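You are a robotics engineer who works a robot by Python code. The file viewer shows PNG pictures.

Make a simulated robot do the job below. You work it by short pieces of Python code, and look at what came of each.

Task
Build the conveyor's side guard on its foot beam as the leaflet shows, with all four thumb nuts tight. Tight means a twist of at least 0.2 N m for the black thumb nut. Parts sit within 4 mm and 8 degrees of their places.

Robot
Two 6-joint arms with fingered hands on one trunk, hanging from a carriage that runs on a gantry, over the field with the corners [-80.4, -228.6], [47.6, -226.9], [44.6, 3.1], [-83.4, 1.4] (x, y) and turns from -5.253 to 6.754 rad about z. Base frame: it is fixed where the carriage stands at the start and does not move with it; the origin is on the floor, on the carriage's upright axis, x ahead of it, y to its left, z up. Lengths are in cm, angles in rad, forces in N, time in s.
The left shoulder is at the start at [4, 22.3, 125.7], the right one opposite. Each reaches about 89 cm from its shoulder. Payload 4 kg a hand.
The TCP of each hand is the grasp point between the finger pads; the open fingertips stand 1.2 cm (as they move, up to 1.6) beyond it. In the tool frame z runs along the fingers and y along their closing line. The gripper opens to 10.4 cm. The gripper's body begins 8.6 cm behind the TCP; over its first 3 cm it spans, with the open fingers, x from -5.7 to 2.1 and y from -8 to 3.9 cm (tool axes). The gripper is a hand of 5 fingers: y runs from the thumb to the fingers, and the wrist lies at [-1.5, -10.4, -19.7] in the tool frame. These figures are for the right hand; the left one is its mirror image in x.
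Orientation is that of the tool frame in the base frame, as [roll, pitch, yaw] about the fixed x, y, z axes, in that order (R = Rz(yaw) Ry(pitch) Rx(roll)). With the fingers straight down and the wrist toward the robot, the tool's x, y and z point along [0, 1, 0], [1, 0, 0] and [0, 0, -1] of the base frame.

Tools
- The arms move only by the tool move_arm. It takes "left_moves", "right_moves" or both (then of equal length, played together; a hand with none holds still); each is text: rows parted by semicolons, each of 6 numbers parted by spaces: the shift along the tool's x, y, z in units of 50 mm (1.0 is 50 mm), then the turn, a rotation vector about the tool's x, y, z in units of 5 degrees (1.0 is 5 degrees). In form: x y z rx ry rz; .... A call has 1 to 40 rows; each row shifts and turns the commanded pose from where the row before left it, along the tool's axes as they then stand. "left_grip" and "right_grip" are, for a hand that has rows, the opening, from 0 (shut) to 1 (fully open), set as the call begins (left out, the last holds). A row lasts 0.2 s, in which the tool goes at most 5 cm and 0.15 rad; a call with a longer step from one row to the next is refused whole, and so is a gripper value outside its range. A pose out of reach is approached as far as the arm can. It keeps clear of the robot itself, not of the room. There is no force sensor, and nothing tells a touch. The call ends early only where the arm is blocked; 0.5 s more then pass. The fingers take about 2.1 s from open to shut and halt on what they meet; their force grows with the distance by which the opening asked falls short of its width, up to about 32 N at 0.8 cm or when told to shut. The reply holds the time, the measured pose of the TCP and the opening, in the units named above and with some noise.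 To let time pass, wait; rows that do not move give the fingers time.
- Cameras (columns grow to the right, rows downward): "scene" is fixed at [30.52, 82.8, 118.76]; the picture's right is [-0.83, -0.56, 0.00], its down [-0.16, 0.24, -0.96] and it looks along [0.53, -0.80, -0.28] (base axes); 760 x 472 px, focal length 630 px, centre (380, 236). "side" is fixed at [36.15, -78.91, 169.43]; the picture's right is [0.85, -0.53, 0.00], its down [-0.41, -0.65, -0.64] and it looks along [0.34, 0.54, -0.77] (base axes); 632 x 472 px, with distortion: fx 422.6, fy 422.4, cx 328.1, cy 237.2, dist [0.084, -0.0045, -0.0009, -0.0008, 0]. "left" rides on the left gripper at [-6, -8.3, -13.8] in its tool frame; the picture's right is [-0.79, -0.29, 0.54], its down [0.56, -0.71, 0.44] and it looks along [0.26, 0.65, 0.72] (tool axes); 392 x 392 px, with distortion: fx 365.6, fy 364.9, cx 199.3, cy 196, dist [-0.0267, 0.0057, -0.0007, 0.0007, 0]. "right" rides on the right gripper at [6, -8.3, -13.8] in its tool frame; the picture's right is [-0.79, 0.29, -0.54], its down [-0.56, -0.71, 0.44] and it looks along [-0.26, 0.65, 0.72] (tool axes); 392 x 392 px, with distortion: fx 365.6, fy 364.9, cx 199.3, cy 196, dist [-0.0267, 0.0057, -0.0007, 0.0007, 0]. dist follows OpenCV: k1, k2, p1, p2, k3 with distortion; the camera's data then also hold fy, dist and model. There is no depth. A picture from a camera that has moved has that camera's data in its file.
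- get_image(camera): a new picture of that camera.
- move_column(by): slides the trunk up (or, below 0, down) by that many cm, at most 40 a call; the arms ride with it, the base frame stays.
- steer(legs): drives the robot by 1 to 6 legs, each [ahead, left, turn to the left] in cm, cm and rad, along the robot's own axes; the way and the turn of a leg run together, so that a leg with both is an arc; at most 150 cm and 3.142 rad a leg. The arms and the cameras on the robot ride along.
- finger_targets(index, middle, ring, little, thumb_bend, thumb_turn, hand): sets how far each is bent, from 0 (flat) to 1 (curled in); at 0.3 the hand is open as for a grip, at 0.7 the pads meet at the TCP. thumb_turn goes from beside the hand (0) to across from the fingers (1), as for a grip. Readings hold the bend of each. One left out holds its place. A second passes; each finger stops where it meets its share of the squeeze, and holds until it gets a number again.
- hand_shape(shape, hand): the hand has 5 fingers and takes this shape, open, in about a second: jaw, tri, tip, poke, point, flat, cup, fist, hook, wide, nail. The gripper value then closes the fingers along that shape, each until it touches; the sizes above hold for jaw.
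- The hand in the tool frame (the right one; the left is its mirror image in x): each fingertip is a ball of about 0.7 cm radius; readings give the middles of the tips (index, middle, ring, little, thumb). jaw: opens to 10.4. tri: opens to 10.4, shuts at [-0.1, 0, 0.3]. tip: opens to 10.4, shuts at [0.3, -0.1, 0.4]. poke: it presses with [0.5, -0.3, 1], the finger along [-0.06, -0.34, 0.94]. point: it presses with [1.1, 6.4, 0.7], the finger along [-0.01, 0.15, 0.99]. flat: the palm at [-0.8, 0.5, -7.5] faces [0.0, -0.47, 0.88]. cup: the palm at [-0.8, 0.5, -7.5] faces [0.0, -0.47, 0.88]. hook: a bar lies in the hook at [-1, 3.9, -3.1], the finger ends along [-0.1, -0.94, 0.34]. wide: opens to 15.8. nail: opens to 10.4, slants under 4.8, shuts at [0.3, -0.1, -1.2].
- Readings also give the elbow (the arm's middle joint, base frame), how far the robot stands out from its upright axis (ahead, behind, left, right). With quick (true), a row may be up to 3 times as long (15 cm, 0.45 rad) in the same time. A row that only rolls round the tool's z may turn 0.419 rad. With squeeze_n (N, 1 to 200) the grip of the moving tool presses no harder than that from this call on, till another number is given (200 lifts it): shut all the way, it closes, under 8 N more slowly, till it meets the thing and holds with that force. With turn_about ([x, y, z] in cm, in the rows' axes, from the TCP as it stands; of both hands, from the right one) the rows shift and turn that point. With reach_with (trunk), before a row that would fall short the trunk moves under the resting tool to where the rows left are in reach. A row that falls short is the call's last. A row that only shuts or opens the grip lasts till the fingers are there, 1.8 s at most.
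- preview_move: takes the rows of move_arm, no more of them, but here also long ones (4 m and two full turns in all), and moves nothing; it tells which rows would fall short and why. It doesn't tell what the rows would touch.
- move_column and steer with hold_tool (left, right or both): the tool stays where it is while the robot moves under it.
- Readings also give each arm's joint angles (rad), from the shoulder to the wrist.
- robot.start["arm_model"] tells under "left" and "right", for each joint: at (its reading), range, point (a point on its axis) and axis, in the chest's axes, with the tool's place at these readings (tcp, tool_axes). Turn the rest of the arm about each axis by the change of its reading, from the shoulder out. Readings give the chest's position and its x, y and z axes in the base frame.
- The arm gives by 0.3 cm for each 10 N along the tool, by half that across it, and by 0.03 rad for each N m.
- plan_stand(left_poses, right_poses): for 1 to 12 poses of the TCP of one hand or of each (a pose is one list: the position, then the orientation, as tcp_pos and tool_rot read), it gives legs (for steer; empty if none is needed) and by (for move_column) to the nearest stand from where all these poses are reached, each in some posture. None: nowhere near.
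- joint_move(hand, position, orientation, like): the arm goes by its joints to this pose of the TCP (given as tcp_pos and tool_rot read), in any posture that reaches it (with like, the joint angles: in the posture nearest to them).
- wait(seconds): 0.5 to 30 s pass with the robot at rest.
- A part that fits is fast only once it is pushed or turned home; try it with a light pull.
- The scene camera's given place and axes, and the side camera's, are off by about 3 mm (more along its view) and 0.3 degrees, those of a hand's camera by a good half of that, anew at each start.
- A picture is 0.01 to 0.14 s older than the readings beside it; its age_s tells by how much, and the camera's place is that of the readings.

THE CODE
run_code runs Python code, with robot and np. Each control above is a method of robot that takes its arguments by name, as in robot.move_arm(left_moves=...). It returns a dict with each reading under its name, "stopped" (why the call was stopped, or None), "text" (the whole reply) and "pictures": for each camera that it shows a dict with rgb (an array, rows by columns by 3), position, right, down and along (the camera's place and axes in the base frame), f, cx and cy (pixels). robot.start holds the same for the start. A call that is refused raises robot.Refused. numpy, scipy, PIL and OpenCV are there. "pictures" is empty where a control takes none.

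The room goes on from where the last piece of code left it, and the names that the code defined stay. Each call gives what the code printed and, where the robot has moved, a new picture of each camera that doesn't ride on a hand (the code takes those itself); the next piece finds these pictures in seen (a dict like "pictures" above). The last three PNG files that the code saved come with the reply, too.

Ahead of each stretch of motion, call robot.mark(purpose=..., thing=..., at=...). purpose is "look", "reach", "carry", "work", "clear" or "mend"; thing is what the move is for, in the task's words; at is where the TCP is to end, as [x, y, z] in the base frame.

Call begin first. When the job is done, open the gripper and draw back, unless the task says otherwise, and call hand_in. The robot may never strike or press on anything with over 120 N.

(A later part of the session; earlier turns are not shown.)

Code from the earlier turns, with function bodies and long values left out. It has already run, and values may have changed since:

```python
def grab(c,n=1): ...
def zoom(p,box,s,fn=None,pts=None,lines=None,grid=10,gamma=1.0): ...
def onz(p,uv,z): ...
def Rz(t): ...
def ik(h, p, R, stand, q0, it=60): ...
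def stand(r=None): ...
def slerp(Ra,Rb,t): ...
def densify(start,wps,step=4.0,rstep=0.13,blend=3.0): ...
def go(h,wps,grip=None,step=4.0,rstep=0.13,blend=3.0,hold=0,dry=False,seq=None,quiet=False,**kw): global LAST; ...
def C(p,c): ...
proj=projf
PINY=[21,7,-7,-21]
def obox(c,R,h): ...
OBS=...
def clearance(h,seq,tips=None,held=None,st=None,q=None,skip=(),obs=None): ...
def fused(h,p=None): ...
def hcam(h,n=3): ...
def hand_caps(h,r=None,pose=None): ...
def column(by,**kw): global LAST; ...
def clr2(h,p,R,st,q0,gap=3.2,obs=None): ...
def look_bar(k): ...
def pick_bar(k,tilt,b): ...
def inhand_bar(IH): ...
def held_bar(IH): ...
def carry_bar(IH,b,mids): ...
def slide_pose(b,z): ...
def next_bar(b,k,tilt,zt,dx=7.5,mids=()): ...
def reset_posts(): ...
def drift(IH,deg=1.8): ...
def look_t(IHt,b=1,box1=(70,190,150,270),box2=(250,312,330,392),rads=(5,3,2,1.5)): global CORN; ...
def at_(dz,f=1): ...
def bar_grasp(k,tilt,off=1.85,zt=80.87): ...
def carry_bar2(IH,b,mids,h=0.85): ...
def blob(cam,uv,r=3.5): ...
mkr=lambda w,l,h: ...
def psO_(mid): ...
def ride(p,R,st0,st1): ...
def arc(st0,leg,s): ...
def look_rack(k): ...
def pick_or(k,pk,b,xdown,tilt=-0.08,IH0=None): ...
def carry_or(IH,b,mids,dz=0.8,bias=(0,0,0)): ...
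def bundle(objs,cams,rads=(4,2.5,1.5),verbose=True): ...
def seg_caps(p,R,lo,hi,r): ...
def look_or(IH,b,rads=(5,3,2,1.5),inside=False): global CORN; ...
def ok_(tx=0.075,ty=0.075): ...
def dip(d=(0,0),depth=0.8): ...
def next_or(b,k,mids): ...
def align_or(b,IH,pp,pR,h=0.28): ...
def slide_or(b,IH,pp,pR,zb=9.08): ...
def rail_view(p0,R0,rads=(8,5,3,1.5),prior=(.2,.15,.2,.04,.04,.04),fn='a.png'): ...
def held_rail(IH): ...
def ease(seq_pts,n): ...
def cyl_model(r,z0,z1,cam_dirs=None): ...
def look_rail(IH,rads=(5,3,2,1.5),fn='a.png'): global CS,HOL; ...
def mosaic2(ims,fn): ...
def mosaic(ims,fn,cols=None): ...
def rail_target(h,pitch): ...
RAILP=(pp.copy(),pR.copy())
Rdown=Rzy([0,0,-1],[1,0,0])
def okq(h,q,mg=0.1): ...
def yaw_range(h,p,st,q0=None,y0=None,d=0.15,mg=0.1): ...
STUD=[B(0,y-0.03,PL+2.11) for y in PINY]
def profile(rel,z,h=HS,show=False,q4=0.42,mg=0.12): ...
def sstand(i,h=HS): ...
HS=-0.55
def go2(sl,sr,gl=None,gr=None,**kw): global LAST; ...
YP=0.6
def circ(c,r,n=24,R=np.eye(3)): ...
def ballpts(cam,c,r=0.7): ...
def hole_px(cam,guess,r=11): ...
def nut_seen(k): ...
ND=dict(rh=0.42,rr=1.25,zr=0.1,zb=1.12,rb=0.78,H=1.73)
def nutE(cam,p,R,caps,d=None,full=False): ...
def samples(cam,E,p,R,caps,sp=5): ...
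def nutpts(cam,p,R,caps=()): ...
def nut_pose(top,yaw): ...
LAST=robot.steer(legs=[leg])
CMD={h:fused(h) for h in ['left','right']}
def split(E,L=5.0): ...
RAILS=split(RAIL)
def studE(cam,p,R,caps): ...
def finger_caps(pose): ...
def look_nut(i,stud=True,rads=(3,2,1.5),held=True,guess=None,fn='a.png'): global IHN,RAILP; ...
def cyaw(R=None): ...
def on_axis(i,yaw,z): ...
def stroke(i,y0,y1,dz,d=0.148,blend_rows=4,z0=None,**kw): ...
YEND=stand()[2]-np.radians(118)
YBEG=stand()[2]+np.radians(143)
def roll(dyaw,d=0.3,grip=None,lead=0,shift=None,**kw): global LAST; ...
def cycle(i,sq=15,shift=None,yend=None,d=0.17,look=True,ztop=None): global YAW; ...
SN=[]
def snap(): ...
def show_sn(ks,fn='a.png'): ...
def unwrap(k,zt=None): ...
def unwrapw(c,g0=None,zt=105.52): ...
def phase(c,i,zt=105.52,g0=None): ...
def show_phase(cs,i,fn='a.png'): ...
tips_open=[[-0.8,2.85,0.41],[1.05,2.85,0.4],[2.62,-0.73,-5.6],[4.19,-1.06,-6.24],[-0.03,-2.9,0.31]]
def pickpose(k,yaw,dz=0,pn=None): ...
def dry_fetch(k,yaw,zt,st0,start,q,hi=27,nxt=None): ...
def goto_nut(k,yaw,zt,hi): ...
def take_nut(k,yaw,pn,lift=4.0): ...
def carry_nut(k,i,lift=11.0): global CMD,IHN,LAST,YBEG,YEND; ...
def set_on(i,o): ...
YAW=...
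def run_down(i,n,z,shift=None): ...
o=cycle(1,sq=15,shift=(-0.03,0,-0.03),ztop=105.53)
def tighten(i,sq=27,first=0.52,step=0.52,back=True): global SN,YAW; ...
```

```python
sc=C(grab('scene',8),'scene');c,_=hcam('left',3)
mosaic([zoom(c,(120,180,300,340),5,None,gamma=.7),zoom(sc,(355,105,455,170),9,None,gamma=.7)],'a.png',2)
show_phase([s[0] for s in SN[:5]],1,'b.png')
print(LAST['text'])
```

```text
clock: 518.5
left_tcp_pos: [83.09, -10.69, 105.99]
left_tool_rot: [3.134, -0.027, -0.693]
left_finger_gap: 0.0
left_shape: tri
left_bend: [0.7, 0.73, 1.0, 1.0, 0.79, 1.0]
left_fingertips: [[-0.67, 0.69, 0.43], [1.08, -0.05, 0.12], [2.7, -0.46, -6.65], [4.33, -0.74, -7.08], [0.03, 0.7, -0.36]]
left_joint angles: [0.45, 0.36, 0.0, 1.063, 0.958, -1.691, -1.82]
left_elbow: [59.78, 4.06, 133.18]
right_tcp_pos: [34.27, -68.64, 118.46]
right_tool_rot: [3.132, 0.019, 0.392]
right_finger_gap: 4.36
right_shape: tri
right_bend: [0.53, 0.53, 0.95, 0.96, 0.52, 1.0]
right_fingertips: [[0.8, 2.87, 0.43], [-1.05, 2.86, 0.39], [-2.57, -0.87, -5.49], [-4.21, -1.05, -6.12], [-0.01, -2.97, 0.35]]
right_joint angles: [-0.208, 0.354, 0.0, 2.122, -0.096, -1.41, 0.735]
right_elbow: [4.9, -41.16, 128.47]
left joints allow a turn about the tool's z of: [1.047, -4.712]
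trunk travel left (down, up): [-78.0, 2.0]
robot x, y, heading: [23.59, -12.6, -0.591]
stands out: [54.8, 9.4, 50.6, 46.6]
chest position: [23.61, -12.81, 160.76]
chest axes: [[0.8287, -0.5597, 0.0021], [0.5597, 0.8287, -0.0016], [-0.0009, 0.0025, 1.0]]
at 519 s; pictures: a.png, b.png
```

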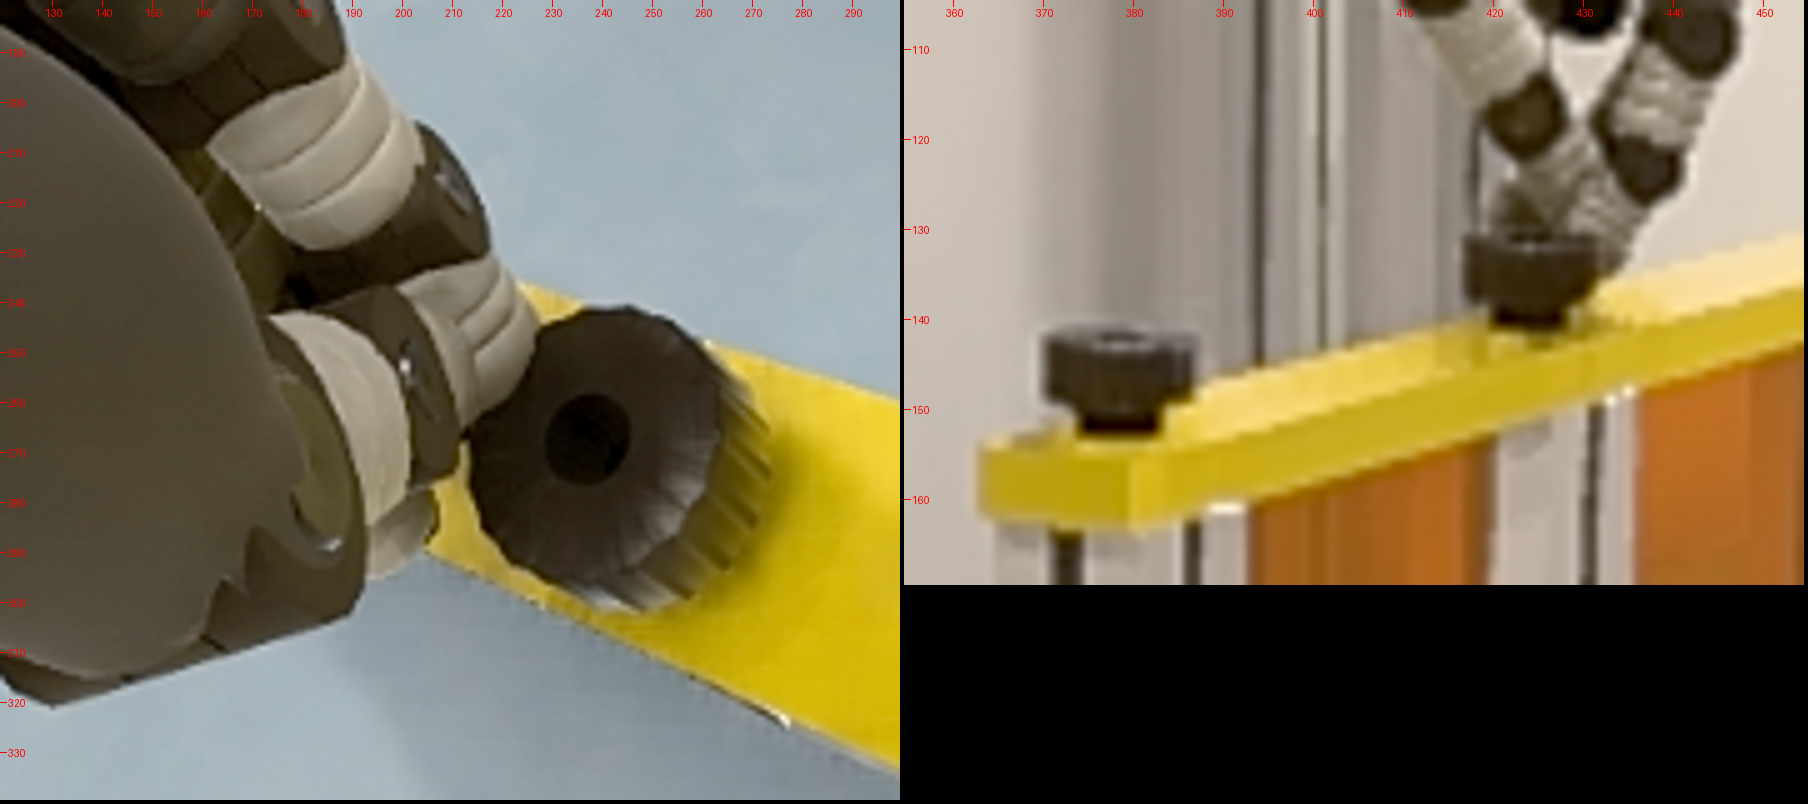

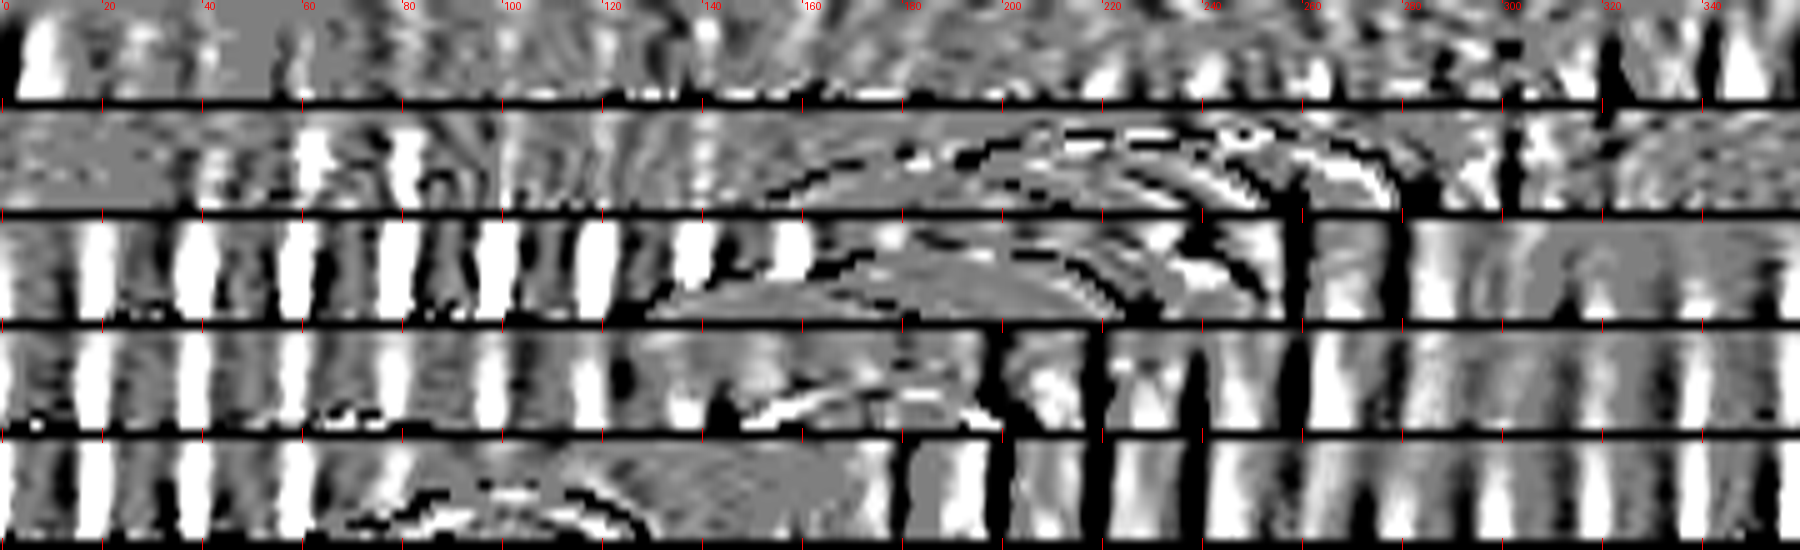

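```python
robot.mark(purpose='clear',thing='thumb nut',at=[83.1,-10.7,108.6])
p,R=CMD['left']
go('left',None,seq=[(p+[0.35,-1.5,0.9],R),(p+[0.4,-1.6,2.1],R),(p+[0.4,-1.4,3.1],R)],grip=0.40,quiet=True)
print(LAST['left_fingertips'])
o=look_nut(1,stud=False,held=False,rads=(4,3,2,1.5),guess=np.r_[STUD[1][:2],105.52])
OBS['N1']=obox([82.75,-9.37,104.67],np.eye(3),[1.3,1.3,0.87])
for yaw in (0.2,0.0,-0.2,-0.4,-0.6,-0.9):
    for zt in (136,140,144):
        print(yaw,zt,dry_fetch('C',yaw,zt,stand(),(CMD['left'][0]-[0,0,2.5],CMD['left'][1]),np.array(LAST['left_joint angles']),hi=27.5))
```

```text
left t 519.6 at [ 82.97 -10.7  108.37] err [-0.13 -0.09 -0.27] rot err [ 0.002  0.001 -0.005] gap 3.81 bend [0.54, 0.54, 0.95, 0.96, 0.57, 1.0] chest z 160.79
[[-0.79, 2.81, 0.39], [0.93, 2.71, 0.41], [2.59, -0.66, -5.51], [4.2, -1.08, -6.18], [-0.02, -2.74, 0.34]]
bundle [(0, 'rail', 69, 0.2), (0, 'nut', 61, 0.27), (1, 'rail', 67, 0.3), (1, 'nut', 20, 0.16), (2, 'rail', 83, 0.2)]
 cam shifts [[-0.04, -0.01, -0.16], [0.01, -0.0, 0.06], [-0.04, 0.02, -0.01]]
nut top [ 82.724  -9.382 105.584] tilt [ 0.7 -0.6] | bottom rel stud tip [-0.03 -0.   -0.71] | over rail 0.09
stud [ 82.771  -9.361 104.61 ] [0. 0. 0.] rail moved [ 0.04 -0.02 -0.  ] nut in tool (raw pose) [-1.04 -0.88  2.88] (registered) [-1.02 -0.92  2.72]
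0.2 136 ['out m 0.26', (2.26, 'N0', 13), 'col', (-0.16, 'rail', 0), 'down m 0.78', (-0.13, 'P0', 0), array([-0.24,  0.61,  0.  ,  1.57,  0.04, -0.93,  1.05])]
0.2 140 ['out m 0.26', (2.26, 'N0', 13), 'col', (-0.17, 'rail', 0), 'down m 0.67', (-0.17, 'rail', 0), array([-0.19,  0.53,  0.  ,  1.42, -0.02, -0.82,  1.02])]
0.2 144 ['out m 0.26', (2.26, 'N0', 13), 'col', (0.5, 'N0', 0), 'down m 0.55', (-0.16, 'rail', 2), array([-0.12,  0.47,  0.  ,  1.24, -0.08, -0.7 ,  1.  ])]
0.0 136 ['out m 0.26', (2.26, 'N0', 12), 'col', (1.21, 'rail', 0), 'down m 0.65', (1.24, 'P0', 0), array([-0.29,  0.67,  0.  ,  1.58,  0.17, -0.8 ,  0.86])]
0.0 140 ['out m 0.26', (2.26, 'N0', 12), 'col', (1.21, 'rail', 0), 'down m 0.56', (1.21, 'rail', 0), array([-0.22,  0.58,  0.  ,  1.43,  0.13, -0.71,  0.79])]
0.0 144 ['out m 0.26', (2.26, 'N0', 12), 'col', (1.74, 'N0', 0), 'down m 0.45', (1.21, 'rail', 2), array([-0.15,  0.51,  0.  ,  1.26,  0.09, -0.6 ,  0.74])]
-0.2 136 ['out m 0.26', (2.26, 'N0', 11), 'col', (1.8, 'nC', 0), 'down m 0.54', (1.8, 'foot1', 5), array([-0.32,  0.72,  0.  ,  1.58,  0.34, -0.69,  0.62])]
-0.2 140 ['out m 0.26', (2.26, 'N0', 11), 'col', (2.26, 'rail', 0), 'down m 0.48', (1.8, 'foot1', 5), array([-0.24,  0.63,  0.  ,  1.44,  0.33, -0.63,  0.51])]
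-0.2 144 ['out m 0.26', (2.26, 'N0', 11), 'col', (2.92, 'N0', 0), 'down m 0.39', (1.8, 'foot1', 5), array([-0.16,  0.55,  0.  ,  1.27,  0.34, -0.54,  0.41])]
-0.4 136 ['out m 0.26', (2.27, 'N0', 9), 'col', (1.73, 'nC', 0), 'down m 0.47', (1.24, 'foot1', 5), array([-0.33,  0.78,  0.  ,  1.58,  0.58, -0.62,  0.33])]
-0.4 140 ['out m 0.26', (2.27, 'N0', 9), 'col', (3.31, 'rail', 0), 'down m 0.43', (1.24, 'foot1', 5), array([-0.24,  0.68,  0.  ,  1.44,  0.6 , -0.58,  0.18])]
-0.4 144 ['out m 0.26', (2.27, 'N0', 9), 'col', (3.27, 'rail', 0), 'down m 0.37', (1.24, 'foot1', 5), array([-0.16,  0.6 ,  0.  ,  1.27,  0.64, -0.52,  0.02])]
-0.6 136 ['out m 0.26', (2.3, 'N0', 9), 'col', (1.73, 'nC', 0), 'down m 0.43', (0.69, 'foot1', 5), array([-0.32,  0.84,  0.  ,  1.55,  0.87, -0.6 , -0.03])]
-0.6 140 ['out m 0.26', (2.3, 'N0', 9), 'col', (3.16, 'rail', 0), 'down m 0.43', (0.69, 'foot1', 5), array([-0.23,  0.74,  0.  ,  1.41,  0.9 , -0.59, -0.2 ])]
-0.6 144 ['out m 0.26', (2.3, 'N0', 9), 'col', (3.12, 'rail', 0), 'down m 0.41', (0.69, 'foot1', 5), array([-0.13,  0.66,  0.  ,  1.24,  0.96, -0.56, -0.39])]
-0.9 136 ['out m 0.26', (2.33, 'N1', 2), 'col', (1.68, 'nC', 0), 'down m 0.46', (0.09, 'foot1', 5), array([-0.25,  0.9 ,  0.  ,  1.47,  1.3 , -0.69, -0.61])]
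-0.9 140 ['out m 0.26', (2.33, 'N1', 2), 'col', (2.43, 'rail', 0), 'down m 0.46', (0.09, 'foot1', 5), array([-0.15,  0.8 ,  0.  ,  1.32,  1.3 , -0.71, -0.76])]
-0.9 144 ['out m 0.26', (2.33, 'N1', 2), 'col', (2.39, 'rail', 0), 'down m 0.46', (0.09, 'foot1', 5), array([-0.04,  0.71,  0.  ,  1.12,  1.33, -0.72, -0.95])]
at 520 s; pictures: scene, side, a.png
```

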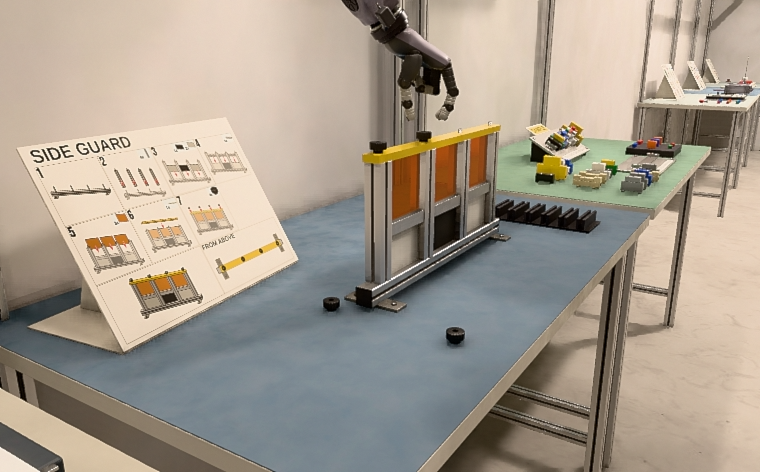

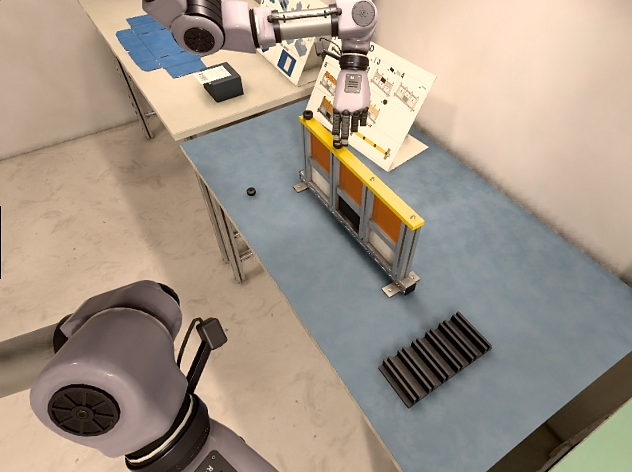

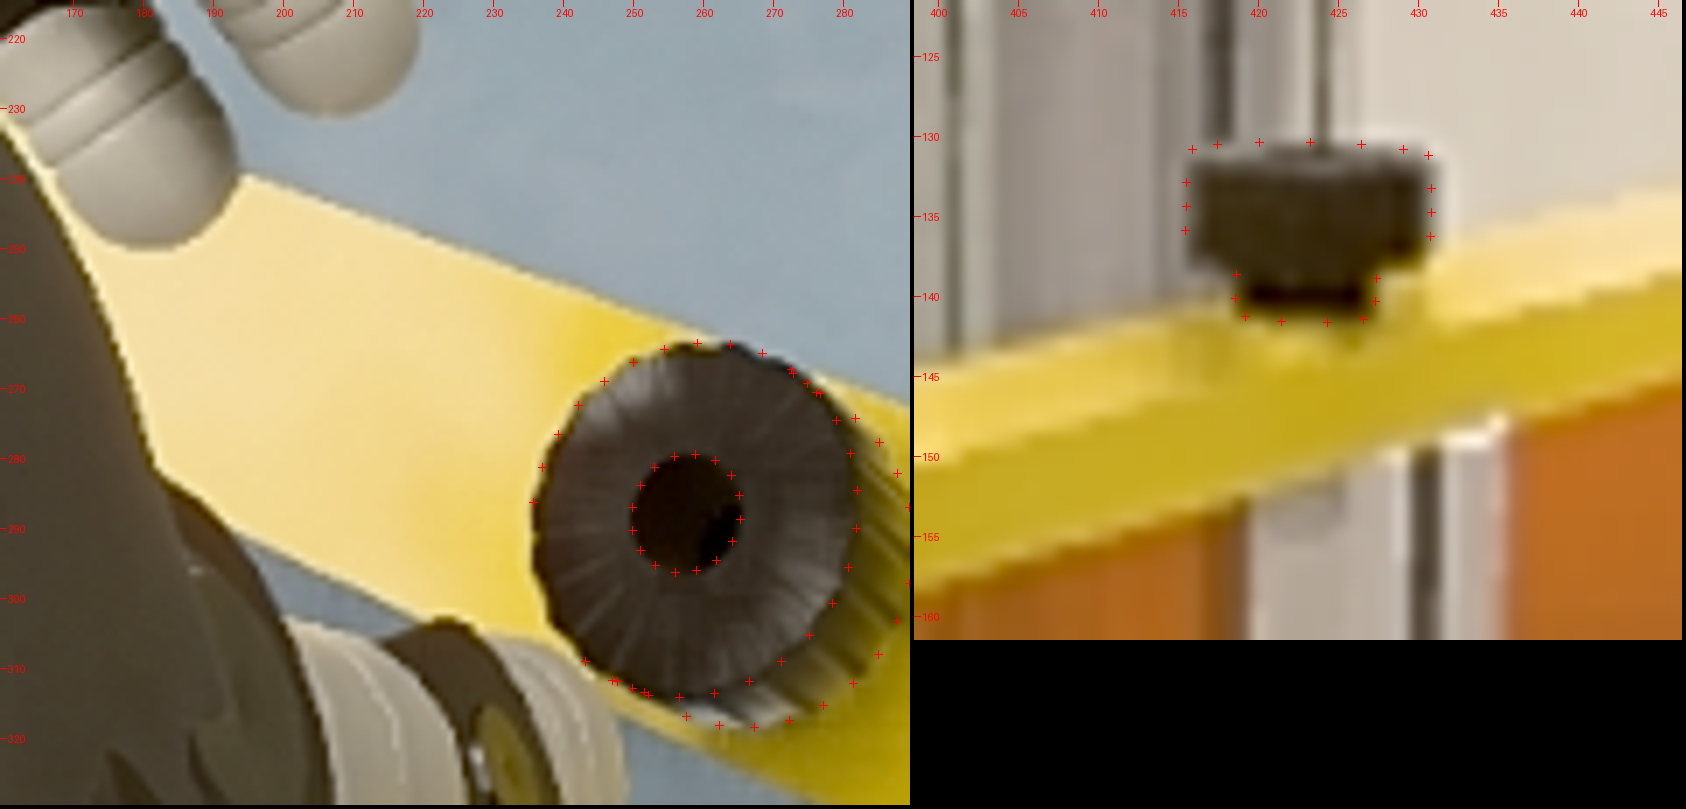

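```python
def nuts_fixed(idx,fn='a.png'):
    sc=C(grab('scene',24),'scene');sd=C(grab('side',12),'side');reset_posts()
    caps=[(a,b,r+.3) for h in ('left','right') for a,b,r in hand_caps(h)]
    ncap=[]
    for i in idx:
        pN=np.r_[STUD[i][:2],105.52];ncap+=[(pN-[0,0,.55],pN-[0,0,.6],1.45),(pN-[0,0,1.2],pN-[0,0,1.25],.9)]
    O={'rail':dict(E=RAILS,p=RAILP[0],R=RAILP[1],prior=(.05,.05,.03,1e-3,3e-3,2e-3),caps=ncap)}
    for i in idx: O['n%d'%i]=dict(E=nutE,p=np.r_[STUD[i][:2],105.52],R=np.eye(3),prior=(.04,.04,.2,1e-4,1e-4,1e-4),pivot=(0,0,-.6),caps=[],only=[0])
    P_,cs,dv=bundle(O,[(sc,(.01,.01,.01,1e-5,1e-5,1e-5),STUD[1]),(sd,(.05,.05,.05,1e-4,1e-4,1e-4),STUD[1])],(3,2,1.5))
    ims=[]
    for i in idx:
        p,R=P_['n%d'%i];rz=(P_['rail'][0]+P_['rail'][1]@[0,PINY[i],0])[2];print(i,p,'rail z %.3f'%rz,'over rail %.3f'%(p[2]-ND['H']-rz))
        u=proj(cs[0],[p-[0,0,1.2]])[0].astype(int);ims.append(zoom(cs[0],(u[0]-14,u[1]-12,u[0]+14,u[1]+16),16,None,pts=nutpts(cs[0],p,R),gamma=.7,grid=5))
    mosaic(ims,fn,4);print('rail',P_['rail'][0]-RAILP[0])
nuts_fixed([0,1])
```

```text
bundle [(0, 'rail', 64, 0.28), (0, 'n0', 18, 0.09), (0, 'n1', 21, 0.23), (1, 'rail', 83, 0.19)]
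 cam shifts [[0.0, 0.0, 0.0], [-0.07, 0.01, -0.03]]
0 [ 82.545   4.613 105.476] rail z 103.789 over rail 0.007
1 [ 82.749  -9.373 105.476] rail z 103.779 over rail 0.017
rail [ 0.024 -0.006 -0.045]
at 520 s; pictures: a.png
```

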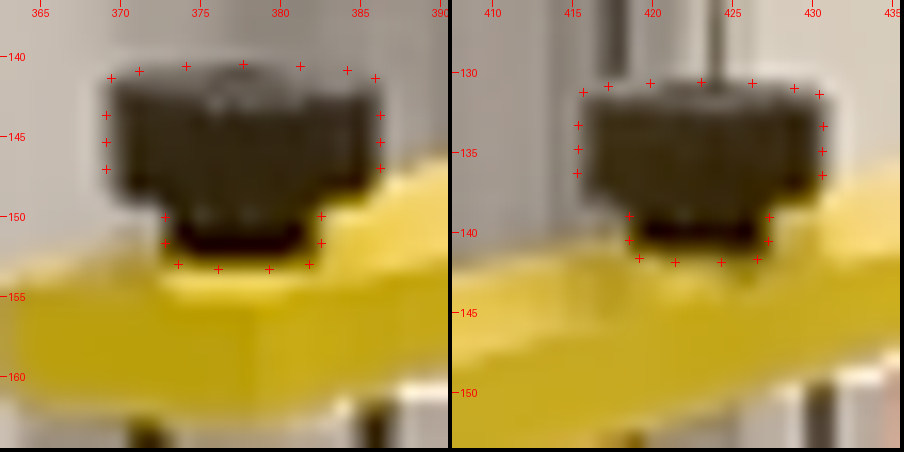

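```python
def goto_nut(k,yaw,zt,hi,release=True):
    p0,R0=CMD['left']
    if release: seq=[CMD['left']]*3+densify(CMD['left'],[(p0+[0,0,3.2],R0,2.0),pickpose(k,yaw,hi)],4.0,0.14,2.0)
    else: seq=densify(CMD['left'],[pickpose(k,yaw,hi)],4.0,0.14,2.0)
    r=clearance('left',seq[5 if release else 0:],tips=tips_open);print(r[0],min(r[2]))
    if r[0]<0.05 or min(r[2])[0]<1.0: raise Exception('path')
    robot.mark(purpose='reach',thing='thumb nut',at=[float(v) for v in pickpose(k,yaw)[0]])
    go('left',None,seq=seq,grip=0.40 if release else None)
    column(zt-LAST['chest position'][2])
    pn,c,pose=nut_seen(k)
    u=proj(c,[pn])[0].astype(int);zoom(c,(u[0]-60,u[1]-50,u[0]+60,u[1]+50),7,'a.png',pts=nutpts(c,pn,np.eye(3)),gamma=.7)
    return pn
YK=-0.27
print(dry_fetch('C',YK,141,stand(),(CMD['left'][0]-[0,0,2.5],CMD['left'][1]),np.array(LAST['left_joint angles']),hi=27.8))
pn=goto_nut('C',YK,141.0,27.8,release=False)
print(CMD['left'][0],fused('left')[0])
```

```text
['out m 0.26', (2.37, 'N1', 2), 'col', (2.7, 'rail', 0), 'down m 0.44', (1.6, 'foot1', 5), array([-0.23,  0.63,  0.  ,  1.4 ,  0.42, -0.59,  0.37])]
0.32143127011796624 (1.94, 'N1', 1)
check left rows 15 margin 0.32 err 0.00 maxdq 0.21 elbow z 133 qend [-0.38  0.84  0.    1.68  0.43 -0.69  0.63]
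left t 523.1 at [ 86.71  11.17 109.38] err [ 0.07 -0.25 -0.02] rot err [-0.002  0.002 -0.002] gap 3.97 bend [0.54, 0.54, 0.95, 0.96, 0.56, 1.0] chest z 160.8
column 160.8 -> 141.03 None []
  right err [-0.05 -0.15  0.06]
nut C [86.694 11.566 81.58 ] was [86.73  11.5   81.572] px [270.579 307.206] 138.69270833333331
[86.646 11.42  89.63 ] [86.648 11.268 89.609]
at 526 s; pictures: scene, side, a.png
```

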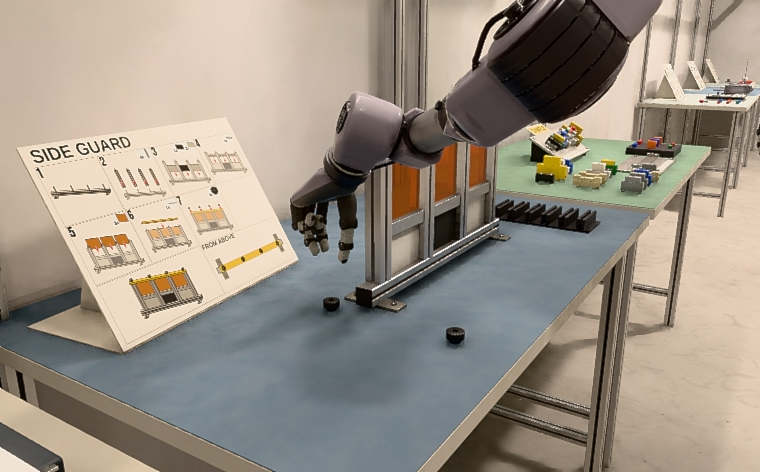

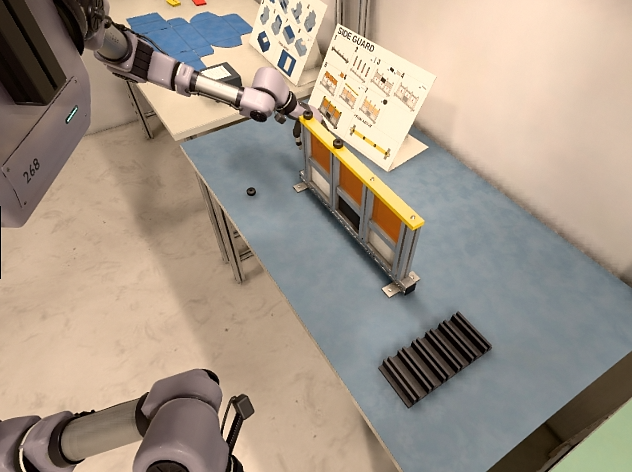

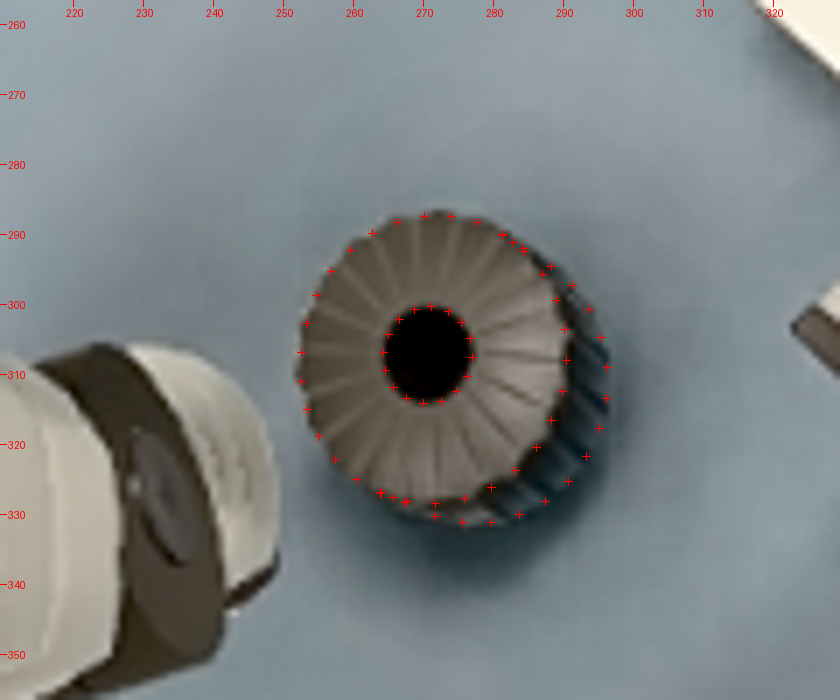

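```python
p,R=take_nut('C',YK,pn)
c,pose=hcam('left',3);zoom(c,(160,215,290,330),7,'a.png',gamma=.7)
uv,a=hole_px(c,(205,262));q=onz(c,uv,81.58);print(uv,q,pose[1].T@(q-pose[0]))
print(sstand(2),sstand(2,HS),sstand(3),sstand(3,HS))
for h in (-0.6,-0.55,-0.5):
    s=sstand(2,h);st=(s[0],s[1],s[2],160.8);q0=np.array([0.3,0.4,0,1.0,0.8,-1.2,0.0])
    for yaw in (-0.6,-0.9,-1.2,-1.5):
        for zt in (140,144,148):
            q1,e=ik('left',*on_axis(2,0.3,105.5),st,q0,60)
            print(h,yaw,zt,dry_fetch('D',yaw,zt,st,on_axis(2,0.3,105.5),q1,hi=27))
```

```text
0.4357912096091504 (1.68, 'foot1', 3)
left t 527.2 at [86.53 11.35 81.55] err [-0.09 -0.18 -0.06] rot err [-0.003  0.    -0.004] gap 3.97 bend [0.54, 0.54, 0.95, 0.96, 0.56, 1.0] chest z 141.03
left t 529.3 at [86.52 11.37 81.57] err [-0.1  -0.17 -0.04] rot err [-0.002  0.    -0.004] gap 1.84 bend [0.64, 0.62, 1.0, 1.0, 0.63, 1.0] chest z 141.03
[[-0.72, 1.67, 0.49], [1.01, 1.67, 0.36], [2.56, -0.7, -6.23], [4.24, -1.04, -6.72], [-0.02, -1.63, 0.28]]
[198.078 266.653] [86.906 11.674 81.58 ] [ 0.392  0.227 -0.088]
(23.531707248391584, -26.945814678834903, -0.6, 160.8) (23.785195035299424, -29.910106279629282, -0.55, 160.8) (23.734700135008026, -40.944342954621014, -0.6, 160.8) (23.988187921915866, -43.90863455541539, -0.55, 160.8)
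-0.6 -0.6 140 ['out m -26.09', [(-9, 'reach', 9)]]
-0.6 -0.6 144 ['out m -26.09', [(-9, 'reach', 9)]]
-0.6 -0.6 148 ['out m -26.09', [(-9, 'reach', 9)]]
-0.6 -0.9 140 ['out m -8.82', [(-9, 'reach', 8)]]
-0.6 -0.9 144 ['out m -8.82', [(-9, 'reach', 8)]]
-0.6 -0.9 148 ['out m -8.82', [(-9, 'reach', 8)]]
-0.6 -1.2 140 ['out m -1.14', [(-9, 'reach', 9)]]
-0.6 -1.2 144 ['out m -1.14', [(-9, 'reach', 9)]]
-0.6 -1.2 148 ['out m -1.14', [(-9, 'reach', 9)]]
-0.6 -1.5 140 ['out m -0.12', [(-9, 'reach', 10)]]
-0.6 -1.5 144 ['out m -0.12', [(-9, 'reach', 10)]]
-0.6 -1.5 148 ['out m -0.12', [(-9, 'reach', 10)]]
-0.55 -0.6 140 ['out m -18.10', [(-9, 'reach', 9)]]
-0.55 -0.6 144 ['out m -18.10', [(-9, 'reach', 9)]]
-0.55 -0.6 148 ['out m -18.10', [(-9, 'reach', 9)]]
-0.55 -0.9 140 ['out m -2.61', [(-9, 'reach', 8)]]
-0.55 -0.9 144 ['out m -2.61', [(-9, 'reach', 8)]]
-0.55 -0.9 148 ['out m -2.61', [(-9, 'reach', 8)]]
-0.55 -1.2 140 ['out m -1.08', [(-9, 'reach', 9)]]
-0.55 -1.2 144 ['out m -1.08', [(-9, 'reach', 9)]]
-0.55 -1.2 148 ['out m -1.08', [(-9, 'reach', 9)]]
-0.55 -1.5 140 ['out m -0.38', [(-9, 'reach', 11)]]
-0.55 -1.5 144 ['out m -0.38', [(-9, 'reach', 11)]]
-0.55 -1.5 148 ['out m -0.38', [(-9, 'reach', 11)]]
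-0.5 -0.6 140 ['out m -19.16', [(-9, 'reach', 9)]]
-0.5 -0.6 144 ['out m -19.16', [(-9, 'reach', 9)]]
-0.5 -0.6 148 ['out m -19.16', [(-9, 'reach', 9)]]
-0.5 -0.9 140 ['out m -1.47', [(-9, 'reach', 8)]]
-0.5 -0.9 144 ['out m -1.47', [(-9, 'reach', 8)]]
-0.5 -0.9 148 ['out m -1.47', [(-9, 'reach', 8)]]
-0.5 -1.2 140 ['out m -0.33', [(-9, 'reach', 9)]]
-0.5 -1.2 144 ['out m -0.33', [(-9, 'reach', 9)]]
-0.5 -1.2 148 ['out m -0.33', [(-9, 'reach', 9)]]
-0.5 -1.5 140 ['out m -0.17', [(-9, 'reach', 11)]]
-0.5 -1.5 144 ['out m -0.17', [(-9, 'reach', 11)]]
-0.5 -1.5 148 ['out m -0.17', [(-9, 'reach', 11)]]
at 529 s; pictures: scene, side, a.png
```

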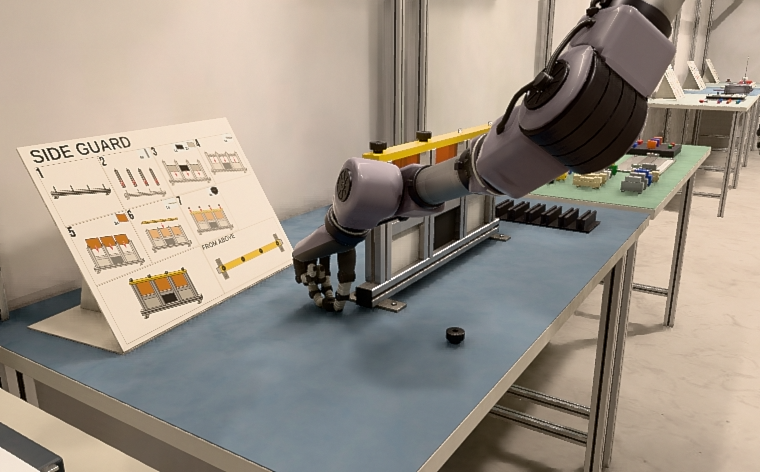

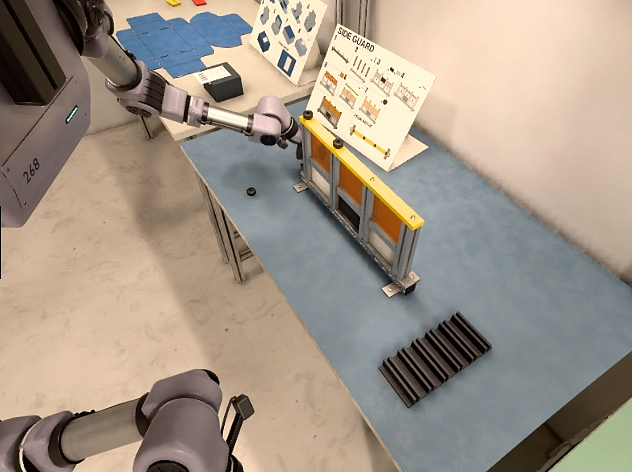

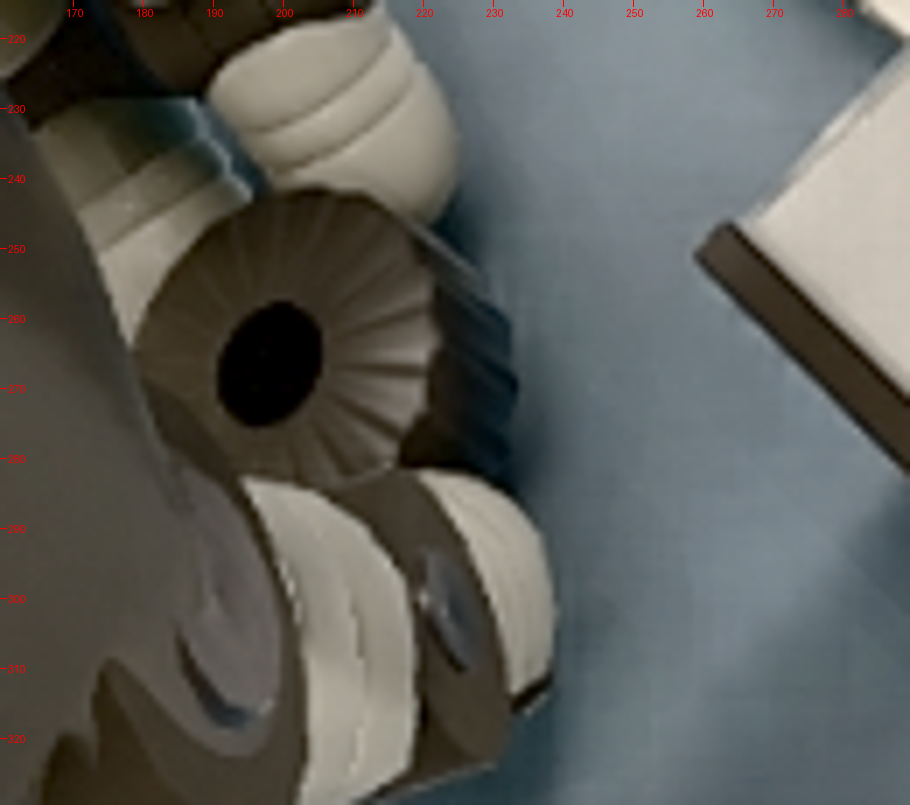

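```python
def dry_fetch2(k,yaw,zt,st0,start,q,hi,mid=None):
    p0,R0=start;pe,Re=pickpose(k,yaw,hi)
    w=[(p0+[0,0,3.0],R0,2.0),(p0+[-7,3,3.0],slerp(R0,Re,0.35)),(pe,Re)]
    seq=densify(start,w,4.0,0.13,3.0)
    r=clearance('left',seq,tips=tips_open,st=st0,q=q,skip=[]);out=['out m %.2f'%r[0],min(r[2][2:]) if len(r[2])>2 else r[2]];q=r[3]
    if r[0]<0: return out
    by=zt-st0[3];st=st0[:3]+(zt,)
    seq=[pickpose(k,yaw,z) for z in np.linspace(hi+by,0,6)]
    r=clearance('left',seq,tips=tips_open,st=st,q=q,skip=['table','n'+k]);out+=['down m %.2f'%r[0],min(r[2]),r[3].round(2)]
    return out
for h in (-0.6,-0.55,-0.45):
    s=sstand(2,h);st=(s[0],s[1],s[2],160.8);q0=np.array([0.3,0.4,0,1.0,0.8,-1.2,0.0]);q1,e=ik('left',*on_axis(2,0.3,105.5),st,q0,60)
    for yaw in (-0.9,-1.2,-1.5):
        for zt,hi in ((148,19),(152,15),(156,11)):
            print(h,yaw,zt,dry_fetch2('D',yaw,zt,st,on_axis(2,0.3,105.5),q1,hi))
```

```text
-0.6 -0.9 148 ['out m -1.82', [(-9, 'reach', 13)]]
-0.6 -0.9 152 ['out m 0.00', (2.64, 'S2', 2), 'down m 0.23', (7.77, 'foot1', 5), array([-0.52,  0.77,  0.  ,  1.01,  2.25, -0.56, -1.81])]
-0.6 -0.9 156 ['out m 0.05', (2.65, 'S2', 2), 'down m 0.34', (7.77, 'foot1', 5), array([-0.24,  0.67,  0.  ,  0.57,  2.24, -0.75, -2.04])]
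-0.6 -1.2 148 ['out m -0.04', (2.63, 'S2', 2)]
-0.6 -1.2 152 ['out m 0.10', (2.62, 'S2', 2), 'down m 0.45', (8.61, 'foot1', 5), array([-0.4 ,  0.77,  0.  ,  0.86,  2.12, -0.82, -1.99])]
-0.6 -1.2 156 ['out m 0.16', (2.62, 'S2', 2), 'down m -1.63', (-9, 'reach', 5), array([ 0.06,  0.66,  0.  ,  0.12,  2.04, -1.06, -2.37])]
-0.6 -1.5 148 ['out m 0.09', (2.64, 'S2', 3), 'down m 0.35', (8.25, 'foot1', 5), array([-0.49,  0.87,  0.  ,  1.04,  2.05, -0.93, -2.03])]
-0.6 -1.5 152 ['out m 0.21', (2.64, 'S2', 3), 'down m 0.51', (8.25, 'foot1', 5), array([-0.24,  0.75,  0.  ,  0.7 ,  1.94, -1.05, -2.19])]
-0.6 -1.5 156 ['out m 0.26', (2.65, 'S2', 2), 'down m -0.23', (-9, 'reach', 3), array([-0.06,  0.71,  0.  ,  0.41,  1.88, -1.12, -2.34])]
-0.55 -0.9 148 ['out m -0.72', [(-9, 'reach', 12)]]
-0.55 -0.9 152 ['out m 0.02', (2.64, 'S2', 2), 'down m 0.32', (7.77, 'foot1', 5), array([-0.43,  0.77,  0.  ,  0.88,  2.22, -0.67, -1.86])]
-0.55 -0.9 156 ['out m 0.09', (2.65, 'S2', 2), 'down m -1.33', (-9, 'reach', 5), array([-0.06,  0.67,  0.  ,  0.29,  2.19, -0.91, -2.17])]
-0.55 -1.2 148 ['out m 0.04', (2.63, 'S2', 2), 'down m 0.34', (8.61, 'foot1', 5), array([-0.51,  0.88,  0.  ,  1.03,  2.17, -0.79, -1.92])]
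-0.55 -1.2 152 ['out m 0.12', (2.62, 'S2', 2), 'down m 0.50', (8.61, 'foot1', 5), array([-0.26,  0.76,  0.  ,  0.68,  2.07, -0.94, -2.07])]
-0.55 -1.2 156 ['out m 0.19', (2.62, 'S2', 2), 'down m -0.29', (-9, 'reach', 3), array([-0.09,  0.72,  0.  ,  0.41,  2.02, -1.02, -2.21])]
-0.55 -1.5 148 ['out m 0.16', (2.64, 'S2', 3), 'down m 0.37', (8.25, 'foot1', 5), array([-0.38,  0.85,  0.  ,  0.91,  1.99, -1.03, -2.09])]
-0.55 -1.5 152 ['out m 0.23', (2.64, 'S2', 3), 'down m -0.59', (-9, 'reach', 5), array([-0.06,  0.74,  0.  ,  0.46,  1.85, -1.17, -2.32])]
-0.55 -1.5 156 ['out m 0.29', (2.65, 'S2', 2), 'down m -1.17', (-9, 'reach', 2), array([ 0.04,  0.72,  0.  ,  0.3 ,  1.81, -1.21, -2.4 ])]
-0.45 -0.9 148 ['out m 0.00', (2.64, 'S2', 2), 'down m 0.35', (7.77, 'foot1', 5), array([-0.43,  0.88,  0.  ,  0.92,  2.2 , -0.75, -1.82])]
-0.45 -0.9 152 ['out m 0.11', (2.64, 'S2', 2), 'down m -0.11', (-9, 'reach', 5), array([-0.04,  0.76,  0.  ,  0.35,  2.08, -0.97, -2.1 ])]
-0.45 -0.9 156 ['out m 0.16', (2.65, 'S2', 2), 'down m -0.52', (-9, 'reach', 2), array([-0.09,  0.75,  0.  ,  0.43,  2.09, -0.94, -2.06])]
-0.45 -1.2 148 ['out m 0.12', (2.63, 'S2', 2), 'down m 0.39', (8.61, 'foot1', 5), array([-0.25,  0.85,  0.  ,  0.72,  2.03, -1.04, -2.04])]
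-0.45 -1.2 152 ['out m 0.21', (2.62, 'S2', 2), 'down m -1.69', (-9, 'reach', 4), array([ 0.16,  0.76,  0.  ,  0.12,  1.86, -1.19, -2.34])]
-0.45 -1.2 156 ['out m -0.12', [(-9, 'reach', 14)]]
-0.45 -1.5 148 ['out m 0.25', (2.64, 'S2', 3), 'down m -0.18', (-9, 'reach', 5), array([ 0.04,  0.8 ,  0.  ,  0.4 ,  1.75, -1.29, -2.34])]
-0.45 -1.5 152 ['out m 0.32', (2.64, 'S2', 3), 'down m -0.73', (-9, 'reach', 2), array([-0.  ,  0.8 ,  0.  ,  0.46,  1.77, -1.28, -2.31])]
-0.45 -1.5 156 ['out m -3.11', [(-9, 'reach', 15)]]
at 529 s; pictures: none, as the robot has not moved
```

```python
carry_nut('C',2,lift=9.0)
IHN=(np.array([0.25,0.12,-0.31]),Rdown.T@Rz(-YP))
o=look_nut(2,rads=(5,3,2,1.5))
```

```text
lift 0.45109224929058633 (1.9, 'foot1', 0)
left t 530.6 at [86.56 11.3  90.5 ] err [-0.07 -0.24 -0.11] rot err [ 0.001  0.    -0.003] gap 1.83 bend [0.64, 0.63, 1.0, 1.0, 0.63, 1.0] chest z 141.03
column 141.03 -> 160.62 None []
  right err [-0.03 -0.06 -0.02]
steer (3.56, 'N0', 0)
None [23.53, -26.72, -0.604] (23.531707248391584, -26.945814678834903, -0.6, 160.8)
to hover 0.372310652237883 (2.89, 'N1', 2)
left t 537.0 at [ 82.9  -23.54 109.55] err [ 0.01 -0.01 -0.  ] rot err [0.002 0.002 0.001] gap 1.86 bend [0.65, 0.63, 1.0, 1.0, 0.63, 1.0] chest z 160.68
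[[-0.71, 1.54, 0.23], [0.98, 1.62, 0.36], [2.78, -0.33, -6.49], [4.29, -0.65, -7.04], [-0.04, -1.58, 0.27]]
bundle [(0, 'rail', 89, 0.17), (0, 'nut', 40, 0.2), (0, 'stud', 13, 0.25), (1, 'rail', 69, 0.3), (1, 'nut', 11, 0.07), (1, 'stud', 6, 0.17), (2, 'rail', 49, 0.18)]
 cam shifts [[0.08, -0.04, -0.18], [0.01, -0.0, 0.06], [-0.04, 0.02, -0.01]]
nut top [ 82.731 -23.308 109.769] tilt [-0.7  0.4] | bottom rel stud tip [-0.21  0.01  3.47] | over rail 4.27
stud [ 82.925 -23.343 104.62 ] [-0.01  0.02  0.  ] rail moved [ 0.03 -0.02  0.  ] nut in tool (raw pose) [ 0.25  0.07 -0.2 ] (registered) [ 0.33  0.03 -0.38]
at 537 s; pictures: scene, side, a.png
```

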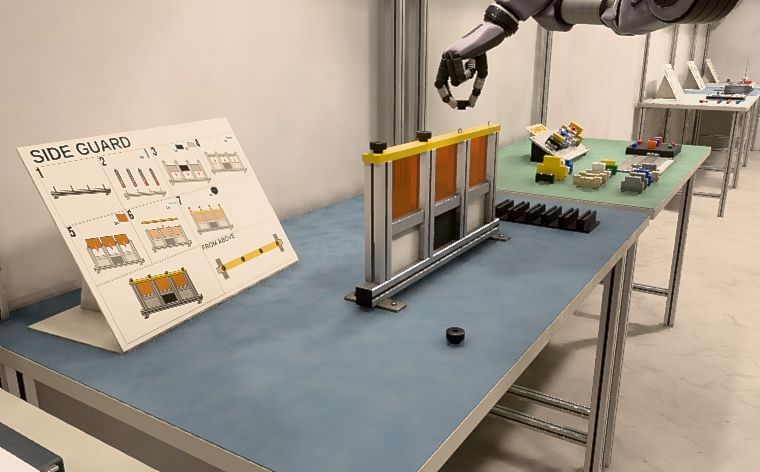

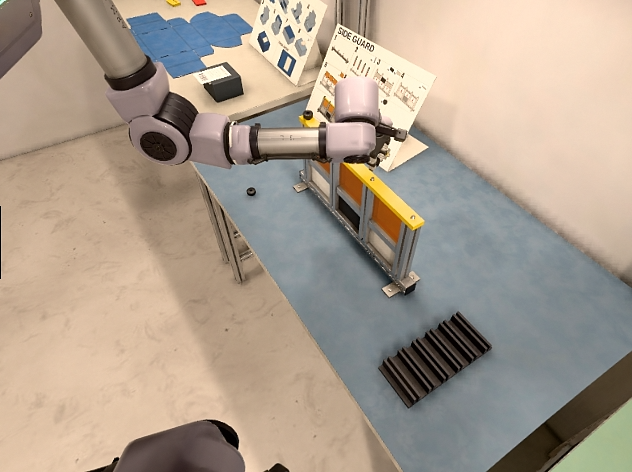

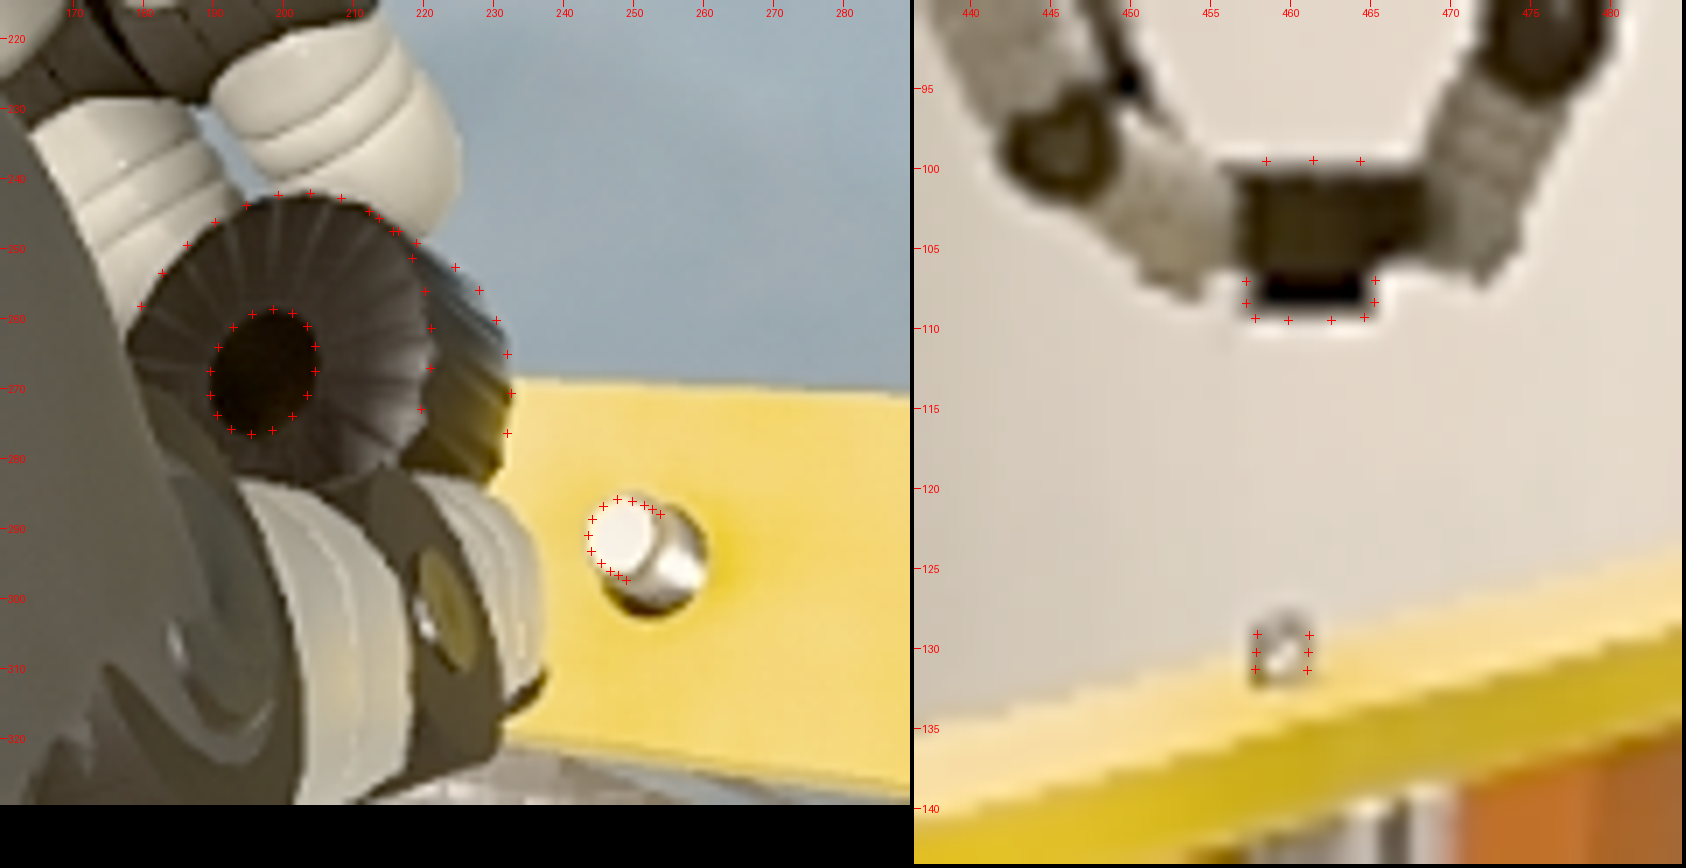

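```python
def lower_to(i,o):
    STUD[i]=np.r_[o['stud'][:2],104.61]
    d=STUD[i]+[0,0,0.3]-o['bot'];d[:2]=STUD[i][:2]-0.5*(o['bot']+o['nut'])[:2];print(d)
    p,R=CMD['left'];go('left',[(p+d,R,1.5)],step=1.5,quiet=True)
    return look_nut(i,stud=False)
o=lower_to(2,o)
```

```text
[ 0.2   -0.024 -3.179]
left t 538.1 at [ 83.19 -23.6  106.45] err [ 0.11 -0.05  0.08] rot err [ 0.002  0.001 -0.002] gap 1.91 bend [0.64, 0.63, 1.0, 1.0, 0.63, 1.0] chest z 160.69
bundle [(0, 'rail', 89, 0.25), (0, 'nut', 39, 0.2), (1, 'rail', 69, 0.31), (1, 'nut', 13, 0.16), (2, 'rail', 49, 0.18)]
 cam shifts [[0.02, 0.02, -0.18], [-0.0, -0.01, 0.07], [-0.03, 0.02, -0.01]]
nut top [ 83.086 -23.259 106.621] tilt [1.4 0.7] | bottom rel stud tip [0.14 0.12 0.33] | over rail 1.12
stud [ 82.925 -23.343 104.61 ] [0. 0. 0.] rail moved [ 0.04 -0.01 -0.  ] nut in tool (raw pose) [ 0.31  0.06 -0.21] (registered) [ 0.3   0.04 -0.39]
at 538 s; pictures: scene, side, a.png
```

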